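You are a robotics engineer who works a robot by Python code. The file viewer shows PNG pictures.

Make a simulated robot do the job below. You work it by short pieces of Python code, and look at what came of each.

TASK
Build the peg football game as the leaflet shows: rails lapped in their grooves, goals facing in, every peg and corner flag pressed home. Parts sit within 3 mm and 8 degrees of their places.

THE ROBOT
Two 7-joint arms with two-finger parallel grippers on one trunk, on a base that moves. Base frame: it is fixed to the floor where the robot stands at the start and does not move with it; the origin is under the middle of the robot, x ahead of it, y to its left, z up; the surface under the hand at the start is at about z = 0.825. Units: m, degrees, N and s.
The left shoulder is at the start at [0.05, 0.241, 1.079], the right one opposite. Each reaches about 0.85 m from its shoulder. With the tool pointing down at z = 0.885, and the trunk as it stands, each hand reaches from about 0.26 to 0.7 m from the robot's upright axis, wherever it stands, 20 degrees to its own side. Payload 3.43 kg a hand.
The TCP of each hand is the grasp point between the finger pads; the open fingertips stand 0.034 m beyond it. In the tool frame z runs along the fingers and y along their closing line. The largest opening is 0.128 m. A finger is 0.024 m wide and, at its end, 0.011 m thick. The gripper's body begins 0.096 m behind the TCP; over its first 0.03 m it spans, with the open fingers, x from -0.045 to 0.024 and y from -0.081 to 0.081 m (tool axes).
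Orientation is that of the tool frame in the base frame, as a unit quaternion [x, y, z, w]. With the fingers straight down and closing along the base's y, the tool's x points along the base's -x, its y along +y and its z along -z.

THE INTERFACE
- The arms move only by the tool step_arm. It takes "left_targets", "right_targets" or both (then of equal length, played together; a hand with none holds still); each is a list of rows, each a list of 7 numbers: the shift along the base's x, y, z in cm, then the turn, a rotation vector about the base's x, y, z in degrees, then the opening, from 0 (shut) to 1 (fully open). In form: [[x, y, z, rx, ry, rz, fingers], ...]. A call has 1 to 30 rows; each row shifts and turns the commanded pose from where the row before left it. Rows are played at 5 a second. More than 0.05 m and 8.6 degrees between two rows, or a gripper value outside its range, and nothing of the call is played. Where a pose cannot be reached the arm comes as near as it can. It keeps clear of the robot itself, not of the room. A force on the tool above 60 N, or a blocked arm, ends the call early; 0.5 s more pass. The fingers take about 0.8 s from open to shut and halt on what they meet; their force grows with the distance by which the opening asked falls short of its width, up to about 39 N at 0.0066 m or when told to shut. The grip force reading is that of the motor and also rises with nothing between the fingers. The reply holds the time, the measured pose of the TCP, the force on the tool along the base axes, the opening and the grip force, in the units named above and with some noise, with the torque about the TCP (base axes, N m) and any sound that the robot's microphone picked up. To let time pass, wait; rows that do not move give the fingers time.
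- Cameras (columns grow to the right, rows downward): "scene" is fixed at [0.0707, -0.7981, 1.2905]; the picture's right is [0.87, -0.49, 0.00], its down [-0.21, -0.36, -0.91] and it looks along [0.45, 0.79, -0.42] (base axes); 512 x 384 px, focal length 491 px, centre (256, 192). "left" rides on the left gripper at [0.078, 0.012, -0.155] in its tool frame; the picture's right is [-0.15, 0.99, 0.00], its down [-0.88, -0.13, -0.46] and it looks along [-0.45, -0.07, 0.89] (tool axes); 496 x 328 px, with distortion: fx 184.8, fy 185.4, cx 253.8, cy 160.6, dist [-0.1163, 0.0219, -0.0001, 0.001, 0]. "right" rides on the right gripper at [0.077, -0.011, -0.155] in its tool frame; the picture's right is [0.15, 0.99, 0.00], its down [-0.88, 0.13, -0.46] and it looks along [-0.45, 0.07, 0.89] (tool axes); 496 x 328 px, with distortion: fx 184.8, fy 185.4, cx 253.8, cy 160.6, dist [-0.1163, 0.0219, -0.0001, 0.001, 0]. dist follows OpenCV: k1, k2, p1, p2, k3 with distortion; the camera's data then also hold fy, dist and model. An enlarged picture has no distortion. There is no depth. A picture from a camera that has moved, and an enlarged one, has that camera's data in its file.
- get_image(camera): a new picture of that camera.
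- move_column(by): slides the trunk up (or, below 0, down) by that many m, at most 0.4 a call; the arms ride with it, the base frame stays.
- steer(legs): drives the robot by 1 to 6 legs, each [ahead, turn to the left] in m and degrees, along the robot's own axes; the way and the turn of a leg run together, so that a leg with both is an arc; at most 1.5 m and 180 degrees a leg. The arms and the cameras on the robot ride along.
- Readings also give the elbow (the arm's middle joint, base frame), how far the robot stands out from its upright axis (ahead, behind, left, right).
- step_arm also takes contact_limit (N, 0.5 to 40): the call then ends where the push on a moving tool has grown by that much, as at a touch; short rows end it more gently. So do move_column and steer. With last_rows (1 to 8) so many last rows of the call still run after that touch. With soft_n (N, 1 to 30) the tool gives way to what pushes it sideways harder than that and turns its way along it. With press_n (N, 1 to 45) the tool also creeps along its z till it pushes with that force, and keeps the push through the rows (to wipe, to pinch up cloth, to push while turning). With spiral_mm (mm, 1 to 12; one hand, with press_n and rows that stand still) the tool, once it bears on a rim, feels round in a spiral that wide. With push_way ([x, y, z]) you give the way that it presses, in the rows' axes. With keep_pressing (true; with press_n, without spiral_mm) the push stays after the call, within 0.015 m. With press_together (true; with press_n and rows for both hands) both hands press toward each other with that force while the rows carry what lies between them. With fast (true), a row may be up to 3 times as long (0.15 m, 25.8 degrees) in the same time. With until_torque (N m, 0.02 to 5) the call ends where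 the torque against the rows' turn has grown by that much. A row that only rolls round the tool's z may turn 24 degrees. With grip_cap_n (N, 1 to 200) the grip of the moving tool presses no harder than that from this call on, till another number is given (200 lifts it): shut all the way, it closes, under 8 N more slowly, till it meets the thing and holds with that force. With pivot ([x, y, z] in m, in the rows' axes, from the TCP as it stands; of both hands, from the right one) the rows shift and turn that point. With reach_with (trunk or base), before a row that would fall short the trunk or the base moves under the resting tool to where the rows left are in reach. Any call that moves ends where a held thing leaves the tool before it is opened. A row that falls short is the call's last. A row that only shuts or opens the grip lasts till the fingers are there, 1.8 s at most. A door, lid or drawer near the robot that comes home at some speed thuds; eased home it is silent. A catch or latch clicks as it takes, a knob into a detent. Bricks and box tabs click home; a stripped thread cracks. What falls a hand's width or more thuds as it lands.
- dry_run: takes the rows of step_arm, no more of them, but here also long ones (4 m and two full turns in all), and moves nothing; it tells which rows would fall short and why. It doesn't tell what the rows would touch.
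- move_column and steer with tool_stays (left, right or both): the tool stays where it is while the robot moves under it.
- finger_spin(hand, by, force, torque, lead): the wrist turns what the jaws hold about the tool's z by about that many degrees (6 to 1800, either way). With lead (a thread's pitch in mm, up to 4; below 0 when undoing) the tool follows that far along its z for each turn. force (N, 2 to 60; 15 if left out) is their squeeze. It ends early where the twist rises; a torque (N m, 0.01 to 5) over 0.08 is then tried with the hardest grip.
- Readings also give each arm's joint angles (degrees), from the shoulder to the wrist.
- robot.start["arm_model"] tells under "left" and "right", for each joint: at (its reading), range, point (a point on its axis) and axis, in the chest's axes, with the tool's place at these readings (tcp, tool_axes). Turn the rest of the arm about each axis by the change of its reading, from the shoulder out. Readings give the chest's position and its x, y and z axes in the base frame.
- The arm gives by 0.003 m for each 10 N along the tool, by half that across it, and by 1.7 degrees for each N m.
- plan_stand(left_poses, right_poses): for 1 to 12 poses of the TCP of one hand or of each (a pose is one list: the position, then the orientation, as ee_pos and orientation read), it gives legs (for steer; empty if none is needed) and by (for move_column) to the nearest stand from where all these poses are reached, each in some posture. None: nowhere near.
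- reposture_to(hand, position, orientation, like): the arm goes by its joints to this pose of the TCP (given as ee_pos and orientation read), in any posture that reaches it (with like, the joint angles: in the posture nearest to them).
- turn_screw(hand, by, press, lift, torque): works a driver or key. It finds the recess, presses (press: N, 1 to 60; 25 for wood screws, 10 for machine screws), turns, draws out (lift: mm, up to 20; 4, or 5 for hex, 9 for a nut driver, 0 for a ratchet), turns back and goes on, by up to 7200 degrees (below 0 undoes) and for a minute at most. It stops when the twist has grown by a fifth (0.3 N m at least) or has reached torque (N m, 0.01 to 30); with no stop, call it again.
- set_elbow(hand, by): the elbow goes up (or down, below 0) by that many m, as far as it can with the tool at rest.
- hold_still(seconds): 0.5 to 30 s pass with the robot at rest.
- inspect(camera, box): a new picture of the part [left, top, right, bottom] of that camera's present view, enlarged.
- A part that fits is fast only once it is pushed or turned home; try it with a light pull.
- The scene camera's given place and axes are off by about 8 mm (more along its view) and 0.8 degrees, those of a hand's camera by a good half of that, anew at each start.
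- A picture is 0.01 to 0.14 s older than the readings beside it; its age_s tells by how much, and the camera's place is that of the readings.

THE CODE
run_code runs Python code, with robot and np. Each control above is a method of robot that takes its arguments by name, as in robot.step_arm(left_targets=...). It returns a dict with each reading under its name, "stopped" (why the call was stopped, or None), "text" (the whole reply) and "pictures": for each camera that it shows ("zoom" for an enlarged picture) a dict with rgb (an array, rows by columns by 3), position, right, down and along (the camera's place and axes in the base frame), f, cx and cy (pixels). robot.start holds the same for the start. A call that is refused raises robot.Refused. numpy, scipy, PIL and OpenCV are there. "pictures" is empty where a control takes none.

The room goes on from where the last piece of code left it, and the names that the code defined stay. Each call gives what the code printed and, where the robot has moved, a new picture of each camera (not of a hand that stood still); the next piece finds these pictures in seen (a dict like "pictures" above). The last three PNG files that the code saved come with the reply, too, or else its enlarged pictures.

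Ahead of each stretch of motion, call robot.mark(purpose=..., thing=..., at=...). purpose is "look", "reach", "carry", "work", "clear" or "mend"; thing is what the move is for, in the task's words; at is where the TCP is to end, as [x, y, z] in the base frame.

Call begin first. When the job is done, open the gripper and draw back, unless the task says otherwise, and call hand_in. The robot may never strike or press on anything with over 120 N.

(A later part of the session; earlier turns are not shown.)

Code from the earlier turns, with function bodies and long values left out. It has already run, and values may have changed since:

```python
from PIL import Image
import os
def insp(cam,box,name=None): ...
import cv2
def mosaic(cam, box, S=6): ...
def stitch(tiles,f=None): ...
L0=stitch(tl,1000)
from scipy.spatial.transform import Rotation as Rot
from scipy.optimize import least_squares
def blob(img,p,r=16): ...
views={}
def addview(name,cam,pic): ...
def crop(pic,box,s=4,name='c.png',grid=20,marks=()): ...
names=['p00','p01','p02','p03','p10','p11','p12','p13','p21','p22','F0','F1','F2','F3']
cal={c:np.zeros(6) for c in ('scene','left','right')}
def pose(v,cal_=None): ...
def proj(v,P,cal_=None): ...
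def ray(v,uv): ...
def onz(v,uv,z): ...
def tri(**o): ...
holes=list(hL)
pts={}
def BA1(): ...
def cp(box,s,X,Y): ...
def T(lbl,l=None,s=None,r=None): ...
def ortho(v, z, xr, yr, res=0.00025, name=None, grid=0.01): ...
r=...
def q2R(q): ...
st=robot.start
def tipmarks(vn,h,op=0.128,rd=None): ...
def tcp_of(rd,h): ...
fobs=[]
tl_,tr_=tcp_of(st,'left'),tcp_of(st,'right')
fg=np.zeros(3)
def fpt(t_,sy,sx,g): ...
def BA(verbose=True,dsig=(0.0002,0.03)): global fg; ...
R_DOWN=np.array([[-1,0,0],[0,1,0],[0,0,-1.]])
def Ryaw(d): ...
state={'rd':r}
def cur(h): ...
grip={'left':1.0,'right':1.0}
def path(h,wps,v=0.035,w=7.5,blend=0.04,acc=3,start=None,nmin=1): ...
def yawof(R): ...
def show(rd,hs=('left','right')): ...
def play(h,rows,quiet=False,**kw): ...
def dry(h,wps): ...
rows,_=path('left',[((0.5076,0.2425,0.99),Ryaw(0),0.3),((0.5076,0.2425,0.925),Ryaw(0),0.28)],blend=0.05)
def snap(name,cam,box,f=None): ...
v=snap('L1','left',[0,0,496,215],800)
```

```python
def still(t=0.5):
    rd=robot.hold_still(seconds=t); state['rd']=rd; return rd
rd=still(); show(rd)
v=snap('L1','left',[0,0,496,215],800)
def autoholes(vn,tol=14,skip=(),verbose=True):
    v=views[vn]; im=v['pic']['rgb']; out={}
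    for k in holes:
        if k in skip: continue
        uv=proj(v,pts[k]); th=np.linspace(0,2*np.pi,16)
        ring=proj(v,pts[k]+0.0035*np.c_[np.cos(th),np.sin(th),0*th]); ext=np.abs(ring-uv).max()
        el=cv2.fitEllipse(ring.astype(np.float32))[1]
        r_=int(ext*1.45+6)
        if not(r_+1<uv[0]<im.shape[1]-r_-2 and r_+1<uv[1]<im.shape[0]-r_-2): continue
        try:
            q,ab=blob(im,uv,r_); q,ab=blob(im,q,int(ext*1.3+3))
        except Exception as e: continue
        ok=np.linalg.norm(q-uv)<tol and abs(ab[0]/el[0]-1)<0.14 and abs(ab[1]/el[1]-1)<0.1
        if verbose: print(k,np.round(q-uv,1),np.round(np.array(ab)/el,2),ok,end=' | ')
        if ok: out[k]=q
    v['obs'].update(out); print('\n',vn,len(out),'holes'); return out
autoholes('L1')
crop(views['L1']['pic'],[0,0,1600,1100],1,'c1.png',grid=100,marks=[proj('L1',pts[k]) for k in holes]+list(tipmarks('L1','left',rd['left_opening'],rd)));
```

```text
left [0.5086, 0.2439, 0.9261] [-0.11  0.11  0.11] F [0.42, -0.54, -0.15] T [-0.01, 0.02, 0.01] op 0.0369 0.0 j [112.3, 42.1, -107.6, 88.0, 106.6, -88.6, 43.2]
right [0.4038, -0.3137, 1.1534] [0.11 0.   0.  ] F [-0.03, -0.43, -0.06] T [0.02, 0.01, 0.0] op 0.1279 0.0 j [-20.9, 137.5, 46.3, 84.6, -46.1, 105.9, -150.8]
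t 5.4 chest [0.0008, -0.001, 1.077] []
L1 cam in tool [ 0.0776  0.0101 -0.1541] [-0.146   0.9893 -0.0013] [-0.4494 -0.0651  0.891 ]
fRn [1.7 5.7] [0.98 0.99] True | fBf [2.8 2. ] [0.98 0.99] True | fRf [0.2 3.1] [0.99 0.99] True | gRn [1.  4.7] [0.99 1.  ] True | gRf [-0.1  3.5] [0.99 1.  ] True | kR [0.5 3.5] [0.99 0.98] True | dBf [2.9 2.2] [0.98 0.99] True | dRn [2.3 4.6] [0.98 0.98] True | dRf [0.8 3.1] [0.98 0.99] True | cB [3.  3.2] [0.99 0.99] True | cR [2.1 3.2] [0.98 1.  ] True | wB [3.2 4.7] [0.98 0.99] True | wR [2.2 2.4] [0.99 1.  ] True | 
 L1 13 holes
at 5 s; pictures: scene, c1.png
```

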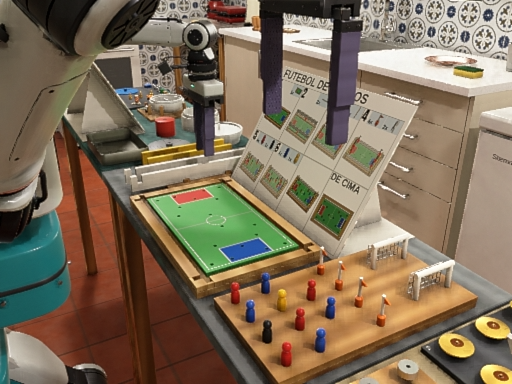

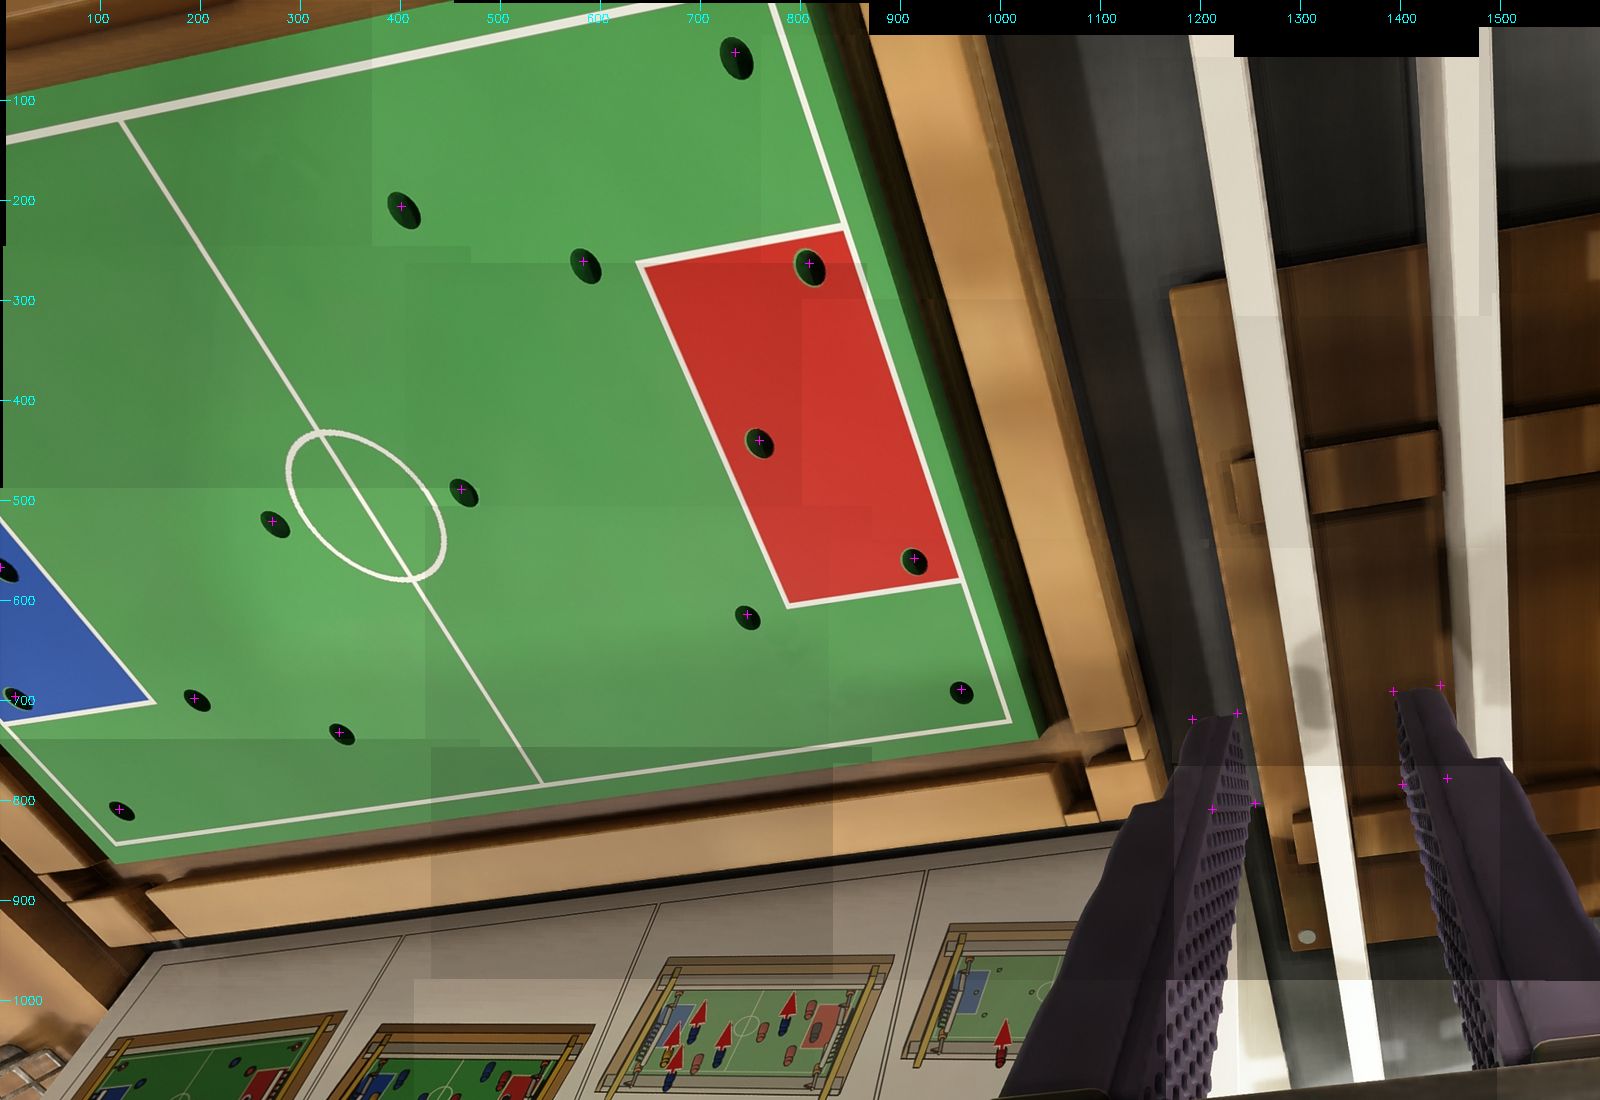

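```python
state['L1']=rd
s1=snap('S1','scene',[170,115,240,170])
m=tipmarks('S1','left',rd['left_opening'],rd);print(m)
a=crop(s1['pic'],[m[:,0].min()-40,m[:,1].min()-50,m[:,0].min()+120,m[:,1].min()+60],6,'c1.png',marks=m)
m=tipmarks('L1','left',rd['left_opening'],rd)
crop(views['L1']['pic'],[1170,670,1470,830],5,'c2.png',marks=m);
```

```text
[[166.3027 212.6713]
 [155.8103 204.6876]
 [220.9922 203.1779]
 [210.1945 195.3328]
 [202.6592 240.3351]
 [213.8568 248.8555]
 [258.3958 230.3535]
 [269.9126 238.721 ]]
at 5 s; pictures: c1.png, c2.png
```

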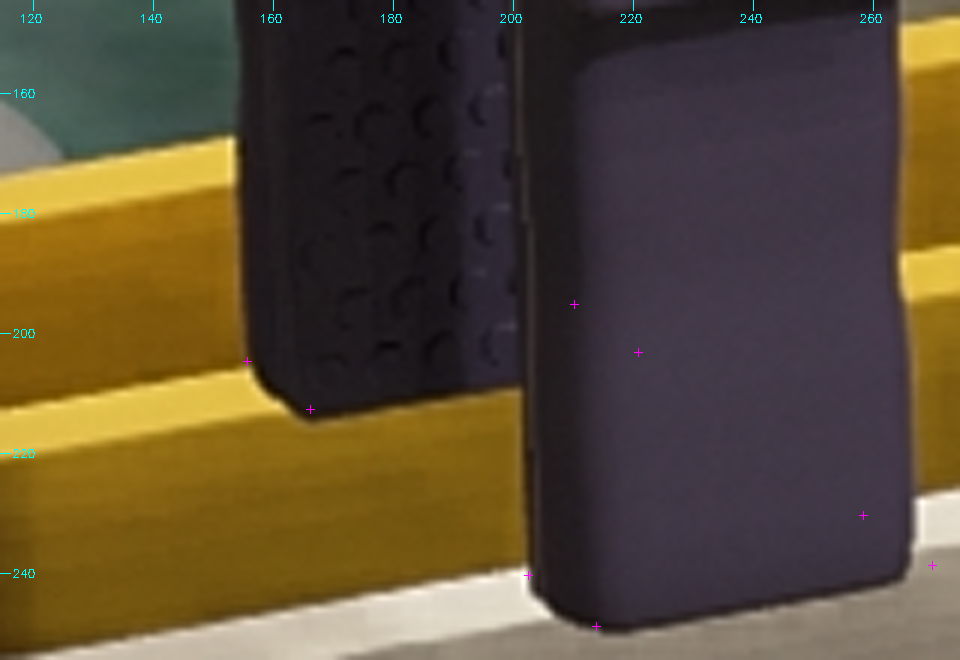

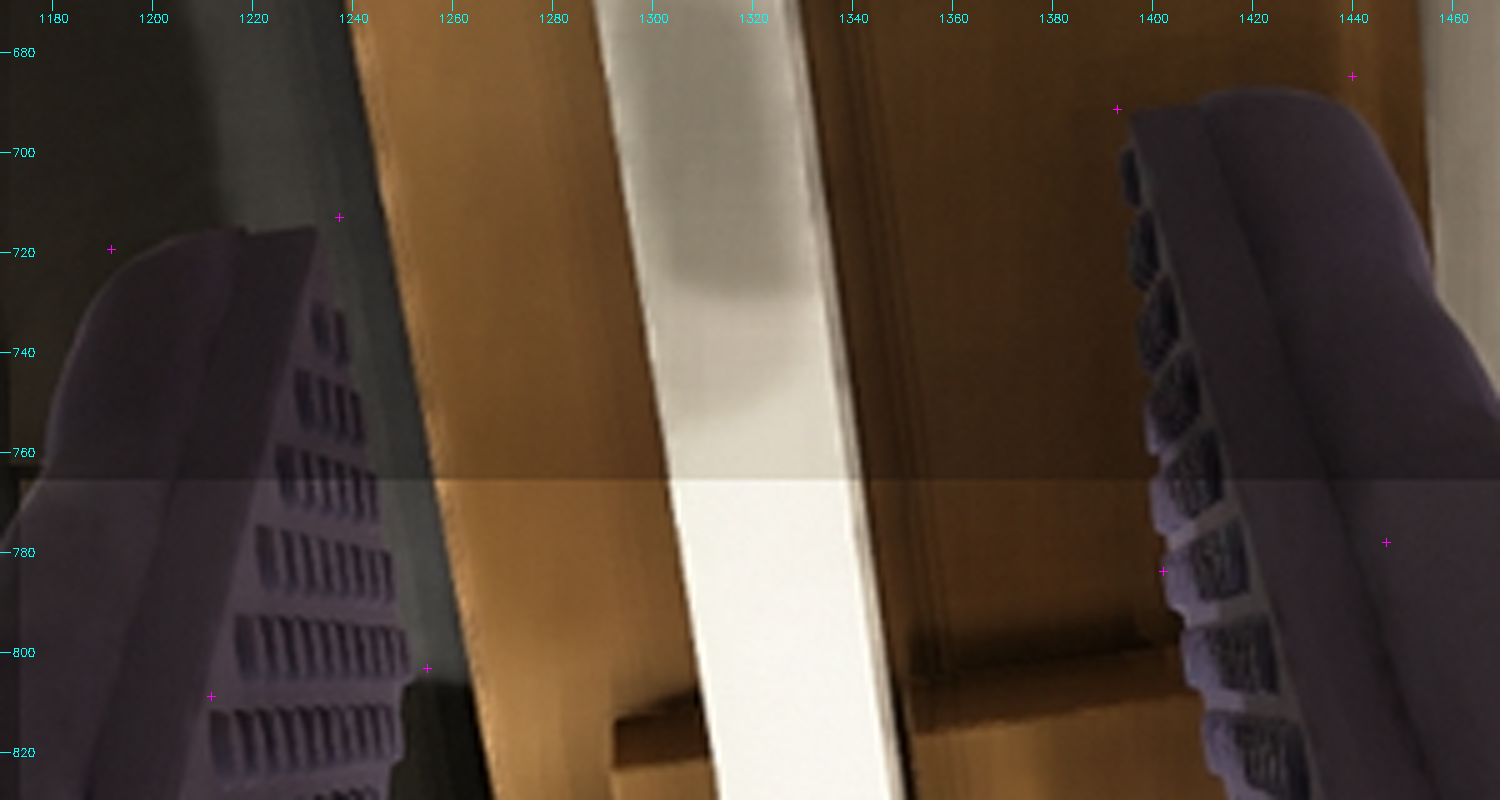

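```python
# hand model: mount M (camera pose in tool frame), per-view correction d
Mnt={}
for h,vn in (('left','L0'),('right','R0')):
    R_c,p_c=pose(views[vn]); Rt,pt=views[vn]['tcp'][:2]
    Mnt[h]=np.r_[Rt.T@(p_c-pt),Rot.from_matrix(Rt.T@R_c).as_rotvec()]
views['L0']['tcp']=tl_; views['R0']['tcp']=tr_
def hand(v,c=None,M=None):
    if isinstance(v,str): v=views[v]
    m=(M or Mnt)[v['cam']]; R_c,p_c=pose(v,c); Rt=R_c@Rot.from_rotvec(m[3:]).as_matrix().T
    return Rt,p_c-Rt@m[:3],v['tcp'][2]
off=views['Rf']['c']-views['R0']['c']
fo=[] # seen in view, hand view, sy, sx, uv, sigma
for vn,t_,sy,sx,uv,sg in fobs:
    hv='L0' if t_ is tl_ else 'R0'
    if vn=='Rf': vn='R0'; uv=uv-off
    fo.append((vn,hv,sy,sx,uv,sg))
fo+=[('S1','L1',1,1,np.array([165.5,214.8]),1.0),('S1','L1',-1,1,np.array([203,243.]),1.5),('L1','L1',1,1,np.array([1395.3,692]),1.0),('L1','L1',-1,1,np.array([1233,714.8]),1.0)]
from scipy.sparse import lil_matrix
def BA2(verbose=True,dsig=(0.0005,0.05),tsig=(0.0008,0.12),use=None):
    global fg
    keys=[k for k in pts]
    vs=[n for n,v in views.items() if v['obs'] and v['cam']!='scene' and 'tcp' in v and (use is None or n in use)]
    vo=[n for n,v in views.items() if v['obs'] and (v['cam']=='scene' or n in vs)]
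    def unpack(x):
        c={'scene':x[0:6],'left':x[6:12],'right':x[12:18]}; g=x[18:21]; M={'left':x[21:27],'right':x[27:33]}
        P={k:x[33+3*i:36+3*i] for i,k in enumerate(keys)}
        o=33+3*len(keys)
        for i,n in enumerate(vs): views[n]['d']=x[o+6*i:o+6*i+6].copy()
        return c,g,M,P
    def res(x):
        c,g,M,P=unpack(x); r=[]
        for n in vo:
            v=views[n]; ks=[k for k in v['obs'] if k in P]
            w=np.array([1/0.3 if k in holes else 1/1.5 for k in ks])*v.get('w',1)
            r.append(((proj(v,np.array([P[k] for k in ks]),c)-np.array([v['obs'][k] for k in ks]))*w[:,None]).ravel())
        H={n:hand(n,c,M) for n in vs}
        for vn,hv,sy,sx,uv,sg in fo:
            if hv in H: r.append((proj(vn,fpt(H[hv],sy,sx,g),c)-uv)/sg)
        r.append(g/np.array([.001,.0007,.0007]))
        for n in vs:
            r.append(views[n]['d']/np.r_[[dsig[0]]*3,[np.radians(dsig[1])]*3])
            t_=views[n]['tcp']; r.append((H[n][1]-t_[1])/tsig[0]); r.append(Rot.from_matrix(H[n][0]@t_[0].T).as_rotvec()/np.radians(tsig[1]))
        r.append(c['scene']/np.r_[.006,.006,.01,[np.radians(.6)]*3])
        for h in('left','right'): r.append(c[h]/np.r_[.005,.005,.007,[np.radians(.4)]*3])
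        z=np.array([P[k][2] for k in holes]); r.append((z-z.mean())/0.0001)
        z=np.array([P[k][2] for k in names[:10]]); r.append((z-z.mean())/0.0005)
        return np.concatenate(r)
    x0=np.r_[cal['scene'],cal['left'],cal['right'],fg,Mnt['left'],Mnt['right'],np.concatenate([pts[k] for k in keys]),np.concatenate([views[n].get('d',np.zeros(6)) for n in vs])]
    s=least_squares(res,x0,x_scale=0.001,max_nfev=8)
    c,g,M,P=unpack(s.x); cal.update(c); pts.update(P); fg=g; Mnt.update(M)
    if verbose:
        print('cost',round(s.cost,1),len(s.fun),'fg',g*1000)
        for k in cal: print(k,cal[k][:3]*1000,np.degrees(cal[k][3:]), Mnt[k][:3]*1000 if k in Mnt else '')
        for n in vs:
            H=hand(n);t_=views[n]['tcp']
            print(n,'d',np.round(views[n]['d'][:3]*1000,2),np.round(np.degrees(views[n]['d'][3:]),3),'true-read',np.round((H[1]-t_[1])*1000,2),np.round(Rot.from_matrix(H[0]@t_[0].T).as_rotvec(degrees=True),2),'rms',np.round(np.sqrt(np.mean([(proj(n,pts[k])-u)**2 for k,u in views[n]['obs'].items() if k in holes] or [0])),2))
        print('fing',[tuple(np.round(proj(vn,fpt(hand(hv),sy,sx,g))-uv,1).tolist()) for vn,hv,sy,sx,uv,sg in fo if hv in vs])
        for k in ('fBn','fRn','fBf','fRf','p00','p03','F0','F3'): print(k,pts[k])
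import time;t0=time.time();BA2();print(time.time()-t0)
for lbl,a in (('W1 top near -y',((1025,178),(279,436),(1006,394))),('W1 top near +y',((1131,159),(243,387),(1086,405))),('W1 bot',((901,238),(326,863),(677,334))),('W2 top near -y',((1559,87),(106,220),(1398,458))),('W2 +y',((1666,66),(74,180),(1475,468)))): T(lbl,*a)
crop(L0,[1560,880,1760,980],7,'c1.png');
```

```text
cost 27.3 337 fg [-0.2502  0.8442  0.0455]
scene [ 3.4034 -9.3953  7.63  ] [ 0.1128 -0.6705 -0.3503] 
left [-1.6415  0.1412  9.4155] [-0.3628 -0.2204 -0.1275] [  73.779     7.95   -146.6466]
right [ 8.8925 -3.1578 -5.9658] [-0.2686  0.1101  0.2951] [  86.1014   -3.8001 -159.0467]
L0 d [ 0.29  0.05 -0.1 ] [-0.004 -0.03  -0.011] true-read [0.41 0.21 0.2 ] [-0.03 -0.05  0.06] rms 0.09
R0 d [-0.05  0.08  0.01] [ 0.004 -0.004 -0.003] true-read [-0.32 -0.25  0.67] [-0.02  0.   -0.05] rms 0.1
L1 d [-0.27 -0.07  0.06] [-0.001  0.025  0.011] true-read [-0.12 -0.19 -0.92] [-0.01  0.06 -0.01] rms 0.07
fing [(0.1, -0.0), (-0.2, -0.4), (1.2, -0.2), (1.0, -0.5), (-0.3, -0.4), (0.2, 0.3), (0.5, 0.2), (0.7, 3.5), (-0.6, -0.1), (-0.7, 2.2), (-0.6, -0.4), (-0.0, -0.4), (0.7, 0.7), (0.8, -1.4), (-0.7, 0.0), (-0.1, 0.8), (-0.4, -0.3), (0.4, -0.6)]
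fBn [ 0.3502 -0.1439  0.8434]
fRn [0.3507 0.1382 0.8434]
fBf [ 0.4943 -0.1442  0.8434]
fRf [0.4947 0.138  0.8434]
p00 [ 0.342  -0.2483  0.8662]
p03 [ 0.3417 -0.3918  0.8663]
F0 [ 0.4982 -0.2481  0.888 ]
F3 [ 0.4981 -0.392   0.888 ]
1.2796509265899658
W1 top near -y [0.3231 0.2378 0.8647] [array([-0.1,  0.6]), array([-0.5, -0.1]), array([-0.1, -0.1])]
W1 top near +y [0.323  0.2472 0.8651] [array([-0.3,  0.4]), array([-0.5,  0.2]), array([0.2, 0.3])]
W1 bot [0.3231 0.2377 0.8295] [array([ 0.2, -0.7]), array([-0.1, -0.2]), array([-0.7,  0.5])]
W2 top near -y [0.3232 0.2857 0.8651] [array([-0.1,  0.2]), array([-0.1, -0. ]), array([ 0. , -0.1])]
W2 +y [0.3231 0.2951 0.8651] [array([-0.3,  0.5]), array([-0.6,  0. ]), array([-0. ,  0.2])]
at 5 s; pictures: c1.png
```

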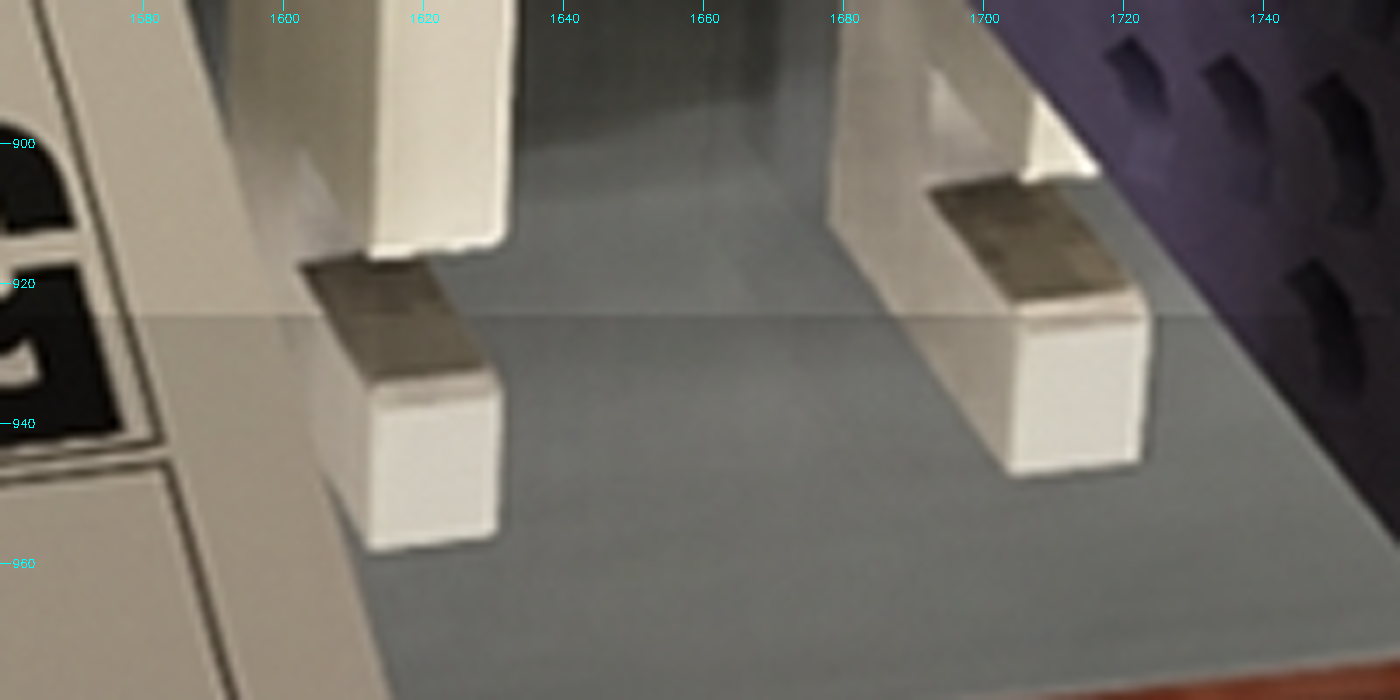

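```python
zt=0.865
print(onz('L0',(1612,958),zt),onz('L0',(1630.3,955.5),zt),onz('L0',(1703.7,947.3),zt),onz('L0',(1722.3,945.3),zt))
print('L1 rail edges',[onz('L1',p,zt) for p in [(1289,670),(1326.5,670),(1313.5,829),(1350,829)]])
def board():
    P=np.array([pts[k] for k in('fBn','fRn','fBf','fRf','gBn','gBf','gRn','gRf')]); c=P.mean(0)
    u=(pts['fRn']-pts['fBn']+pts['fRf']-pts['fBf']); return c,np.degrees(np.arctan2(-u[0],u[1]))
print(board()); H=hand('L1'); print(H[1],yawof(H[0]))
xm=(0.3231+onz('L0',(1621,956.8),zt)[0])/2; print(xm)
p,Rc=cur('left')
tgt=np.array([xm,0.2423,0.879])
d=tgt-H[1]; print(d)
rows,_=path('left',[(p+d,Rot.from_euler('z',-0.08,degrees=True).as_matrix()@R_DOWN@H[0].T@Rc,0.2)],v=0.02,acc=2)
rd=play('left',rows,quiet=True)
rd=play('left',[[0,0,0,0,0,0,0.0]]); print(rd['text'])
```

```text
[0.6934 0.2371 0.865 ] [0.6931 0.2468 0.865 ] [0.6934 0.2854 0.865 ] [0.6935 0.2951 0.865 ]
L1 rail edges [array([0.4955, 0.2372, 0.865 ]), array([0.4969, 0.2471, 0.865 ]), array([0.5437, 0.237 , 0.865 ]), array([0.5452, 0.2476, 0.865 ])]
(array([ 0.4225, -0.003 ,  0.8434]), np.float64(-0.07899013999110886))
[0.5085 0.2437 0.9252] [-0.1279  0.1744  0.1004]
0.5081879300882451
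[-0.0003 -0.0014 -0.0462]
left [0.508, 0.2422, 0.8799] [ 0.11 -0.11  0.11] F [0.03, 0.05, 0.16] T [0.03, 0.02, -0.03] op 0.0089 39.5 j [107.6, 42.8, -108.6, 90.2, 102.7, -83.7, 44.7]
t 7.4 chest [0.0008, -0.001, 1.077] ["left joints allow a turn about the tool's z of: [210.0, -130.0]"]
time_s: 7.4
left_ee_pos: [0.508, 0.2422, 0.8799]
left_orientation: [-0.001, 1.0, 0.001, 0.001]
left_wrist_force: [0.1, -0.5, 0.6]
left_mean force: [0.03, 0.05, 0.16]
left_wrist_torque: [0.03, 0.02, -0.03]
left_opening: 0.0089
left_finger_force: 39.5
left_joint angles: [107.6, 42.8, -108.6, 90.2, 102.7, -83.7, 44.7]
left_elbow: [0.2827, 0.4404, 1.1423]
right_ee_pos: [0.4038, -0.3138, 1.1534]
right_orientation: [0.0, 1.0, 0.001, 0.0]
right_wrist_force: [-0.3, 0.3, 0.1]
right_mean force: [-0.07, -0.03, -0.12]
right_wrist_torque: [0.02, 0.0, -0.01]
right_opening: 0.1279
right_finger_force: 0.1
right_joint angles: [-20.9, 137.5, 46.3, 84.6, -46.1, 105.9, -150.8]
right_elbow: [0.1468, -0.4428, 1.2926]
left joints allow a turn about the tool's z of: [210.0, -130.0]
trunk travel left (down, up): [-0.25, 0.151]
robot x, y, heading: [-0.0017, -0.0018, -0.4]
stands out: [0.556, 0.28, 0.508, 0.514]
chest position: [0.0008, -0.001, 1.077]
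chest axes: [[1.0, 0.0, 0.0], [0.0, 1.0, 0.0], [0.0, 0.0, 1.0]]
at 7 s; pictures: scene, left
```

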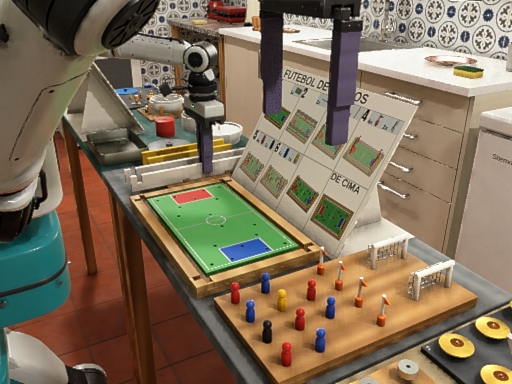

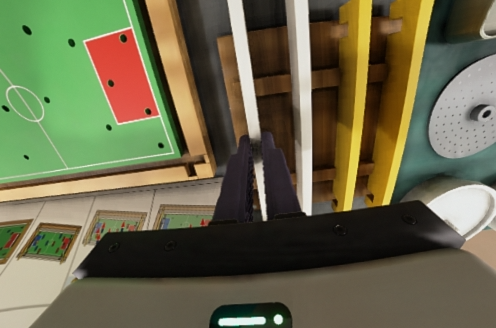

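```python
def pnp(vn,verbose=True):
    """pose correction of one hand view from the holes alone"""
    v=views[vn]; ks=[k for k in v['obs'] if k in holes]
    def res(x):
        v['d']=x
        return np.r_[((proj(v,np.array([pts[k] for k in ks]))-np.array([v['obs'][k] for k in ks]))/0.3).ravel(),x/np.r_[[.001]*3,[np.radians(.06)]*3]]
    s=least_squares(res,np.zeros(6),x_scale=.001); v['d']=s.x
    H=hand(v)
    if verbose: print(vn,'d',np.round(s.x[:3]*1e3,2),np.round(np.degrees(s.x[3:]),3),'rms',np.round(np.sqrt(np.mean(s.fun[:-6]**2))*.3,2),'hand',H[1],np.round(yawof(H[0]),2),'true-read',np.round((H[1]-v['tcp'][1])*1e3,2))
    return H
v=snap('L2','left',[0,0,400,215],800); autoholes('L2',verbose=False); H2=pnp('L2')
# rail in the hand
def inhand(H,c,yaw): 
    return H[0].T@Rot.from_euler('z',yaw,degrees=True).as_matrix(), H[0].T@(np.array(c)-H[1])
RW,cW=inhand(H2,[0.5082,0.2423,0.865],-0.08)   # top middle of the rail
print(cW)
def railpts(P,R,Ro,co,Ln,n=21):
    loc=np.array([[x,y,z] for x in np.linspace(-Ln/2,Ln/2,n) for y in(-.005,.005) for z in(0,-.0355)])
    return P+(co+loc@Ro.T)@R.T
def leafclear(Q):
    # distance in front of the leaflet's face, or beside it
    dface=((0.5585+0.577*(Q[:,2]-0.831))-Q[:,0])*0.866; dside=np.maximum(Q[:,1]-0.209,-0.215-Q[:,1])
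    return np.maximum(dface,dside).min()
bc,byaw=board()
gx=0.0947  # groove middle from the board's middle
ortho('L0',0.8434,(0.295,0.55),(0.12,0.2),res=0.0002,name='o1.png',grid=0.005);ortho('L0',0.8434,(0.295,0.55),(-0.2,-0.12),res=0.0002,name='o2.png',grid=0.005)
Image.fromarray(np.hstack([np.array(Image.open('o2.png')),np.array(Image.open('o1.png'))])).save('o1.png'); os.remove('o2.png')
wps=[((0.508,0.2422,0.955),Ryaw(0)),((0.475,0.17,0.96),Ryaw(45)),((0.50,0.05,0.945),Ryaw(84)),((0.517,-0.003,0.925),Ryaw(90)),((0.517,-0.003,0.902),Ryaw(90))]
rows,poses=path('left',wps,v=0.03,w=6.5,blend=0.03)
for P,R in poses:
    Q=railpts(P,R,RW,cW,0.371); print(P,np.round(yawof(R)[2]),'leaf',round(leafclear(Q),3),'low',round(Q[:,2].min(),3),'ymax',round(Q[:,1].max(),3))
```

```text
L2 cam in tool [ 0.0793  0.0104 -0.1554] [-0.1463  0.9892 -0.0004] [-0.4508 -0.0663  0.8902]

 L2 4 holes
L2 d [ 1.25  0.53 -1.64] [ 0.015 -0.01   0.015] rms 0.06 hand [0.5081 0.2427 0.8788] [ 0.05 -0.18  0.09] true-read [ 0.05  0.48 -1.07]
[-0.0001 -0.0004  0.0138]
[0.508  0.2422 0.8868] 0.0 leaf 0.028 low 0.837 ymax 0.247
[0.508  0.2422 0.9036] 0.0 leaf 0.028 low 0.854 ymax 0.247
[0.5079 0.2419 0.9302] 0.0 leaf 0.028 low 0.88 ymax 0.247
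[0.5038 0.2331 0.9503] 6.0 leaf 0.026 low 0.9 ymax 0.256
[0.4991 0.2228 0.9556] 12.0 leaf 0.025 low 0.906 ymax 0.266
[0.4944 0.2125 0.9571] 18.0 leaf 0.028 low 0.907 ymax 0.275
[0.4897 0.2022 0.9578] 25.0 leaf 0.027 low 0.908 ymax 0.284
[0.4852 0.1918 0.9584] 31.0 leaf 0.031 low 0.909 ymax 0.292
[0.4816 0.1803 0.9587] 38.0 leaf 0.035 low 0.909 ymax 0.297
[0.4794 0.1673 0.9585] 44.0 leaf 0.035 low 0.909 ymax 0.299
[0.4794 0.152  0.9575] 51.0 leaf 0.04 low 0.908 ymax 0.298
[0.4827 0.1332 0.9554] 57.0 leaf 0.037 low 0.905 ymax 0.291
[0.4868 0.1135 0.9529] 63.0 leaf 0.036 low 0.903 ymax 0.281
[0.4909 0.0937 0.9505] 70.0 leaf 0.039 low 0.901 ymax 0.269
[0.4951 0.0738 0.9479] 76.0 leaf 0.045 low 0.898 ymax 0.255
[0.5009 0.0497 0.9432] 83.0 leaf 0.055 low 0.893 ymax 0.234
[0.5088 0.0225 0.9346] 87.0 leaf 0.057 low 0.885 ymax 0.208
[0.5157 0.0012 0.9224] 90.0 leaf 0.051 low 0.872 ymax 0.187
[ 0.517  -0.003   0.9079] 90.0 leaf 0.044 low 0.858 ymax 0.183
[ 0.517 -0.003  0.902] 90.0 leaf 0.041 low 0.852 ymax 0.183
at 7 s; pictures: o1.png
```

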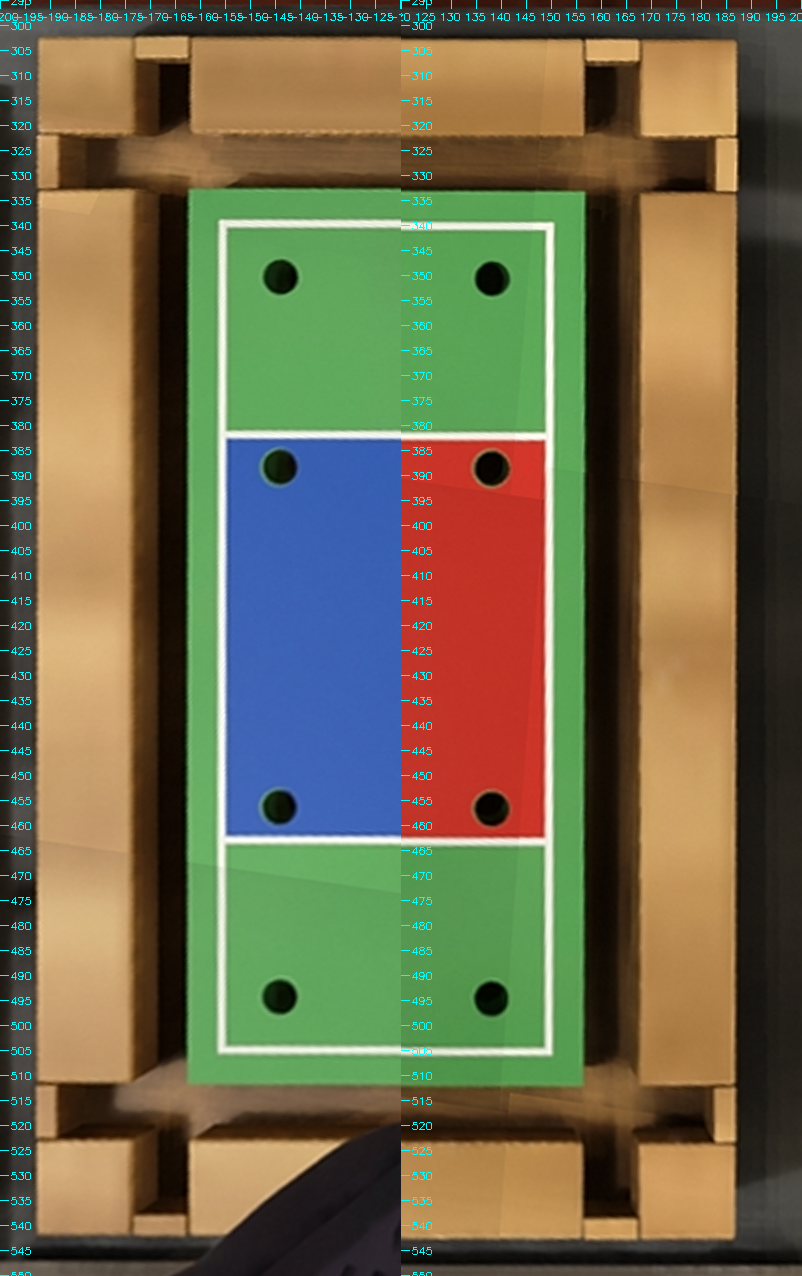

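```python
robot.mark(purpose="carry",thing="first white side rail",at=[0.5174,-0.003,0.884])
wps=[((0.508,0.2422,0.955),Ryaw(0)),((0.472,0.172,0.96),Ryaw(45)),((0.50,0.05,0.945),Ryaw(84)),((0.5174,-0.003,0.925),Ryaw(89.92)),((0.5174,-0.003,0.902),Ryaw(89.92))]
rows,poses=path('left',wps,v=0.03,w=6.5,blend=0.03)
rd=play('left',rows); rd=still(); show(rd)
v=snap('L3','left',[0,0,496,215],800); autoholes('L3',tol=20,verbose=False); H3=pnp('L3')
Image.fromarray(v['pic']['rgb'][:,300:2200]).save('c1.png')
```

```text
left [0.5161, -0.0029, 0.9017] [-0.08  0.08 89.68] F [0.1, -0.3, -0.6] T [0.0, -0.04, 0.02] op 0.0089 39.4 j [110.5, 3.0, -112.0, 67.4, 117.1, -79.8, 147.7]
t 11.8 chest [0.0003, -0.0012, 1.0786] ["left joints allow a turn about the tool's z of: [320.0, -40.0]"]
left [0.5161, -0.0028, 0.9021] [-0.08  0.08 89.68] F [0.35, -0.08, -1.2] T [-0.01, 0.0, 0.02] op 0.0089 38.9 j [110.5, 3.1, -112.0, 67.4, 117.2, -79.8, 147.7]
right [0.4038, -0.3138, 1.1533] [0.11 0.   0.  ] F [0.03, -0.04, 0.11] T [-0.01, 0.02, -0.03] op 0.1279 0.1 j [-20.9, 137.3, 46.3, 84.9, -46.2, 105.6, -150.7]
t 12.3 chest [0.0002, -0.0012, 1.0786] []
L3 cam in tool [ 0.0784  0.0106 -0.1557] [-0.1449  0.9894  0.001 ] [-0.4507 -0.0669  0.8901]

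 L3 10 holes
L3 d [ 0.85 -0.09 -1.96] [-0.026 -0.    -0.007] rms 0.12 hand [ 0.5169 -0.0033  0.9009] [-0.24  0.06 89.71] true-read [ 0.8  -0.5  -1.16]
at 12 s; pictures: scene, left, c1.png
```

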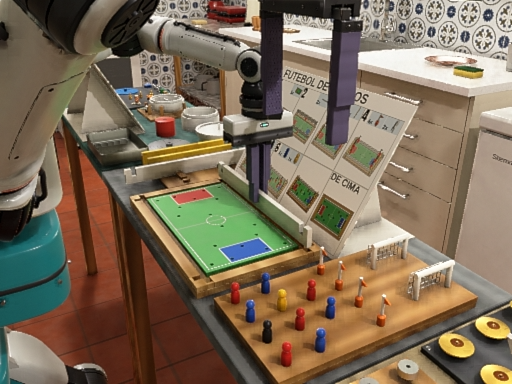

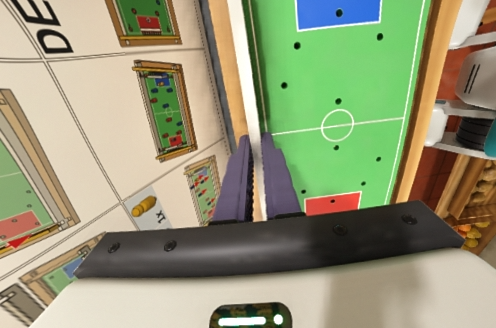

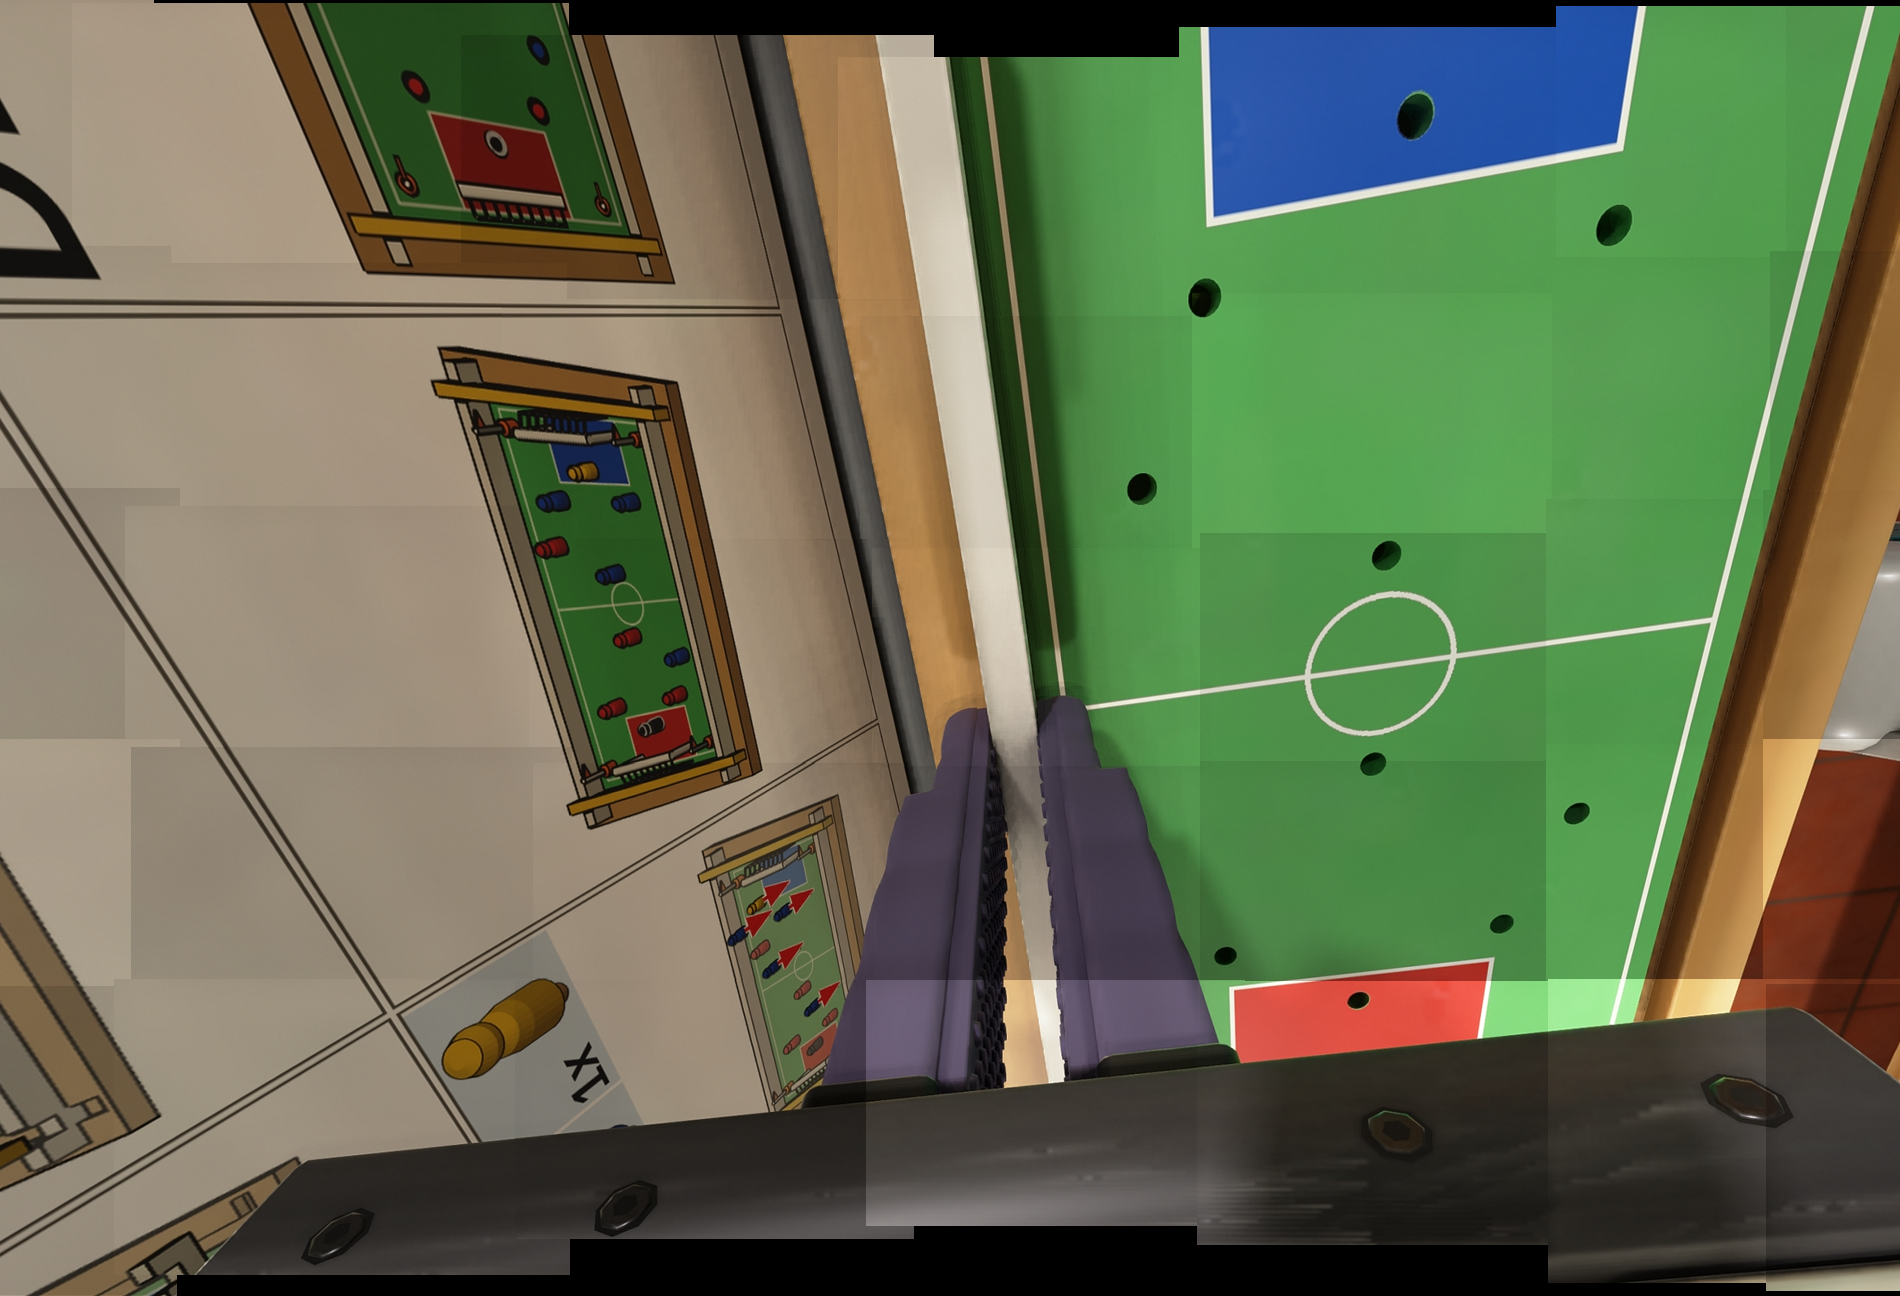

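```python
BA2(dsig=(0.0012,0.04),tsig=(0.0004,0.1))
s3=snap('S3','scene',[205,145,330,260]); r3=snap('R3','right',[275,135,425,190],1000); autoholes('R3',verbose=False); pnp('R3')
H3=hand('L3'); print(H3[1],yawof(H3[0]))
H2=hand('L2')
def railcorners(H,Ro,co,Ln):
    loc=np.array([[x,y,z] for x in(-Ln/2,Ln/2) for y in(-.00475,.00475) for z in(0,-.0355)])
    return H[1]+(co+loc@Ro.T)@H[0].T
nearW=T('W1',(1025,178),(279,436),(1006,394)); farW=onz('L0',(1612,958),nearW[2]); print(nearW,farW)
RW,cW=inhand(H2,(nearW+farW)/2+[0,0.00475,0],board()[1]); print(cW)
Q=railcorners(H3,RW,cW,0.3702); print(Q)
def endcrops(vn,Q,s=6,r=55):
    m=proj(vn,Q); out=[]
    for mm in (m[:4],m[4:]):
        c=mm.mean(0); im=np.pad(views[vn]['pic']['rgb'],((0,200),(0,200),(0,0)))
        x0=max(0,int(c[0]-r));y0=max(0,int(c[1]-r*1.3)); out.append(crop(im,[x0,y0,x0+2*r,y0+int(2.6*r)],s,None,marks=mm))
    return np.hstack(out)
Image.fromarray(endcrops('S3',Q,r=65)).save('c1.png');Image.fromarray(endcrops('R3',Q)).save('c2.png')
```

```text
cost 37.2 389 fg [-0.2322  0.7499  0.0495]
scene [ 3.4424 -9.6972  9.6778] [ 0.1281 -0.6967 -0.3433] 
left [-1.7826  0.105  10.143 ] [-0.3481 -0.2162 -0.1354] [  73.7415    8.03   -146.1938]
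right [ 9.0175 -2.9419 -5.3793] [-0.2677  0.1369  0.2946] [  86.0011   -3.7563 -158.7488]
L0 d [0.11 0.21 0.29] [-0.012 -0.028 -0.01 ] true-read [0.39 0.21 0.33] [ 0.01 -0.02  0.07] rms 0.09
R0 d [-0.3   0.48  0.06] [ 0.003 -0.002 -0.002] true-read [-0.25  0.39  0.58] [ 0.01  0.01 -0.04] rms 0.1
L1 d [-0.76 -0.29  0.97] [-0.006  0.012  0.012] true-read [-0.42 -0.54 -0.25] [ 0.03  0.08 -0.01] rms 0.07
L2 d [ 0.85  0.33 -0.57] [0.011 0.001 0.004] true-read [-0.22  0.13 -0.27] [-0.02 -0.02 -0.04] rms 0.04
L3 d [ 0.37 -0.07 -0.95] [-0.012  0.004 -0.006] true-read [ 0.44 -0.28 -0.4 ] [ 0.01 -0.1   0.03] rms 0.07
fing [(0.1, 0.3), (0.1, -0.1), (1.6, 0.4), (1.0, -0.8), (-0.1, -0.7), (0.2, 0.2), (1.1, 0.5), (1.3, 4.2), (-0.5, -0.0), (-0.5, 2.6), (-0.7, -0.5), (-0.2, -0.2), (0.5, 0.6), (0.7, -1.2), (-0.6, 0.1), (-0.1, 0.8), (-0.3, -0.1), (0.8, -0.5)]
fBn [ 0.3503 -0.1436  0.8441]
fRn [0.3506 0.138  0.8441]
fBf [ 0.494  -0.1437  0.8441]
fRf [0.4944 0.1379 0.8441]
p00 [ 0.3421 -0.2477  0.8669]
p03 [ 0.3418 -0.3909  0.867 ]
F0 [ 0.4979 -0.2475  0.8886]
F3 [ 0.4978 -0.391   0.8886]
R3 cam in tool [ 0.0795 -0.0121 -0.1559] [ 0.146   0.9893 -0.0007] [-0.4506  0.0671  0.8902]

 R3 7 holes
R3 d [-0.36  0.35  0.04] [ 0.018  0.007 -0.002] rms 0.07 hand [ 0.4036 -0.3136  1.1539] [ 0.15  0.02 -0.04] true-read [-0.25  0.22  0.63]
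[ 0.5165 -0.0031  0.9017] [-0.1858  0.0741 89.7095]
W1 [0.3231 0.2374 0.8655] [array([-0.1,  0.5]), array([-0.5, -0.1]), array([-0.2, -0. ])]
[0.3231 0.2374 0.8655] [0.6927 0.2368 0.8655]
[-0.0001 -0.0005  0.0141]
[[ 0.5205 -0.1882  0.8883]
 [ 0.5206 -0.1883  0.8528]
 [ 0.511  -0.1881  0.8882]
 [ 0.5111 -0.1882  0.8527]
 [ 0.5233  0.182   0.8869]
 [ 0.5235  0.1819  0.8514]
 [ 0.5138  0.1821  0.8869]
 [ 0.514   0.182   0.8514]]
at 12 s; pictures: c1.png, c2.png
```

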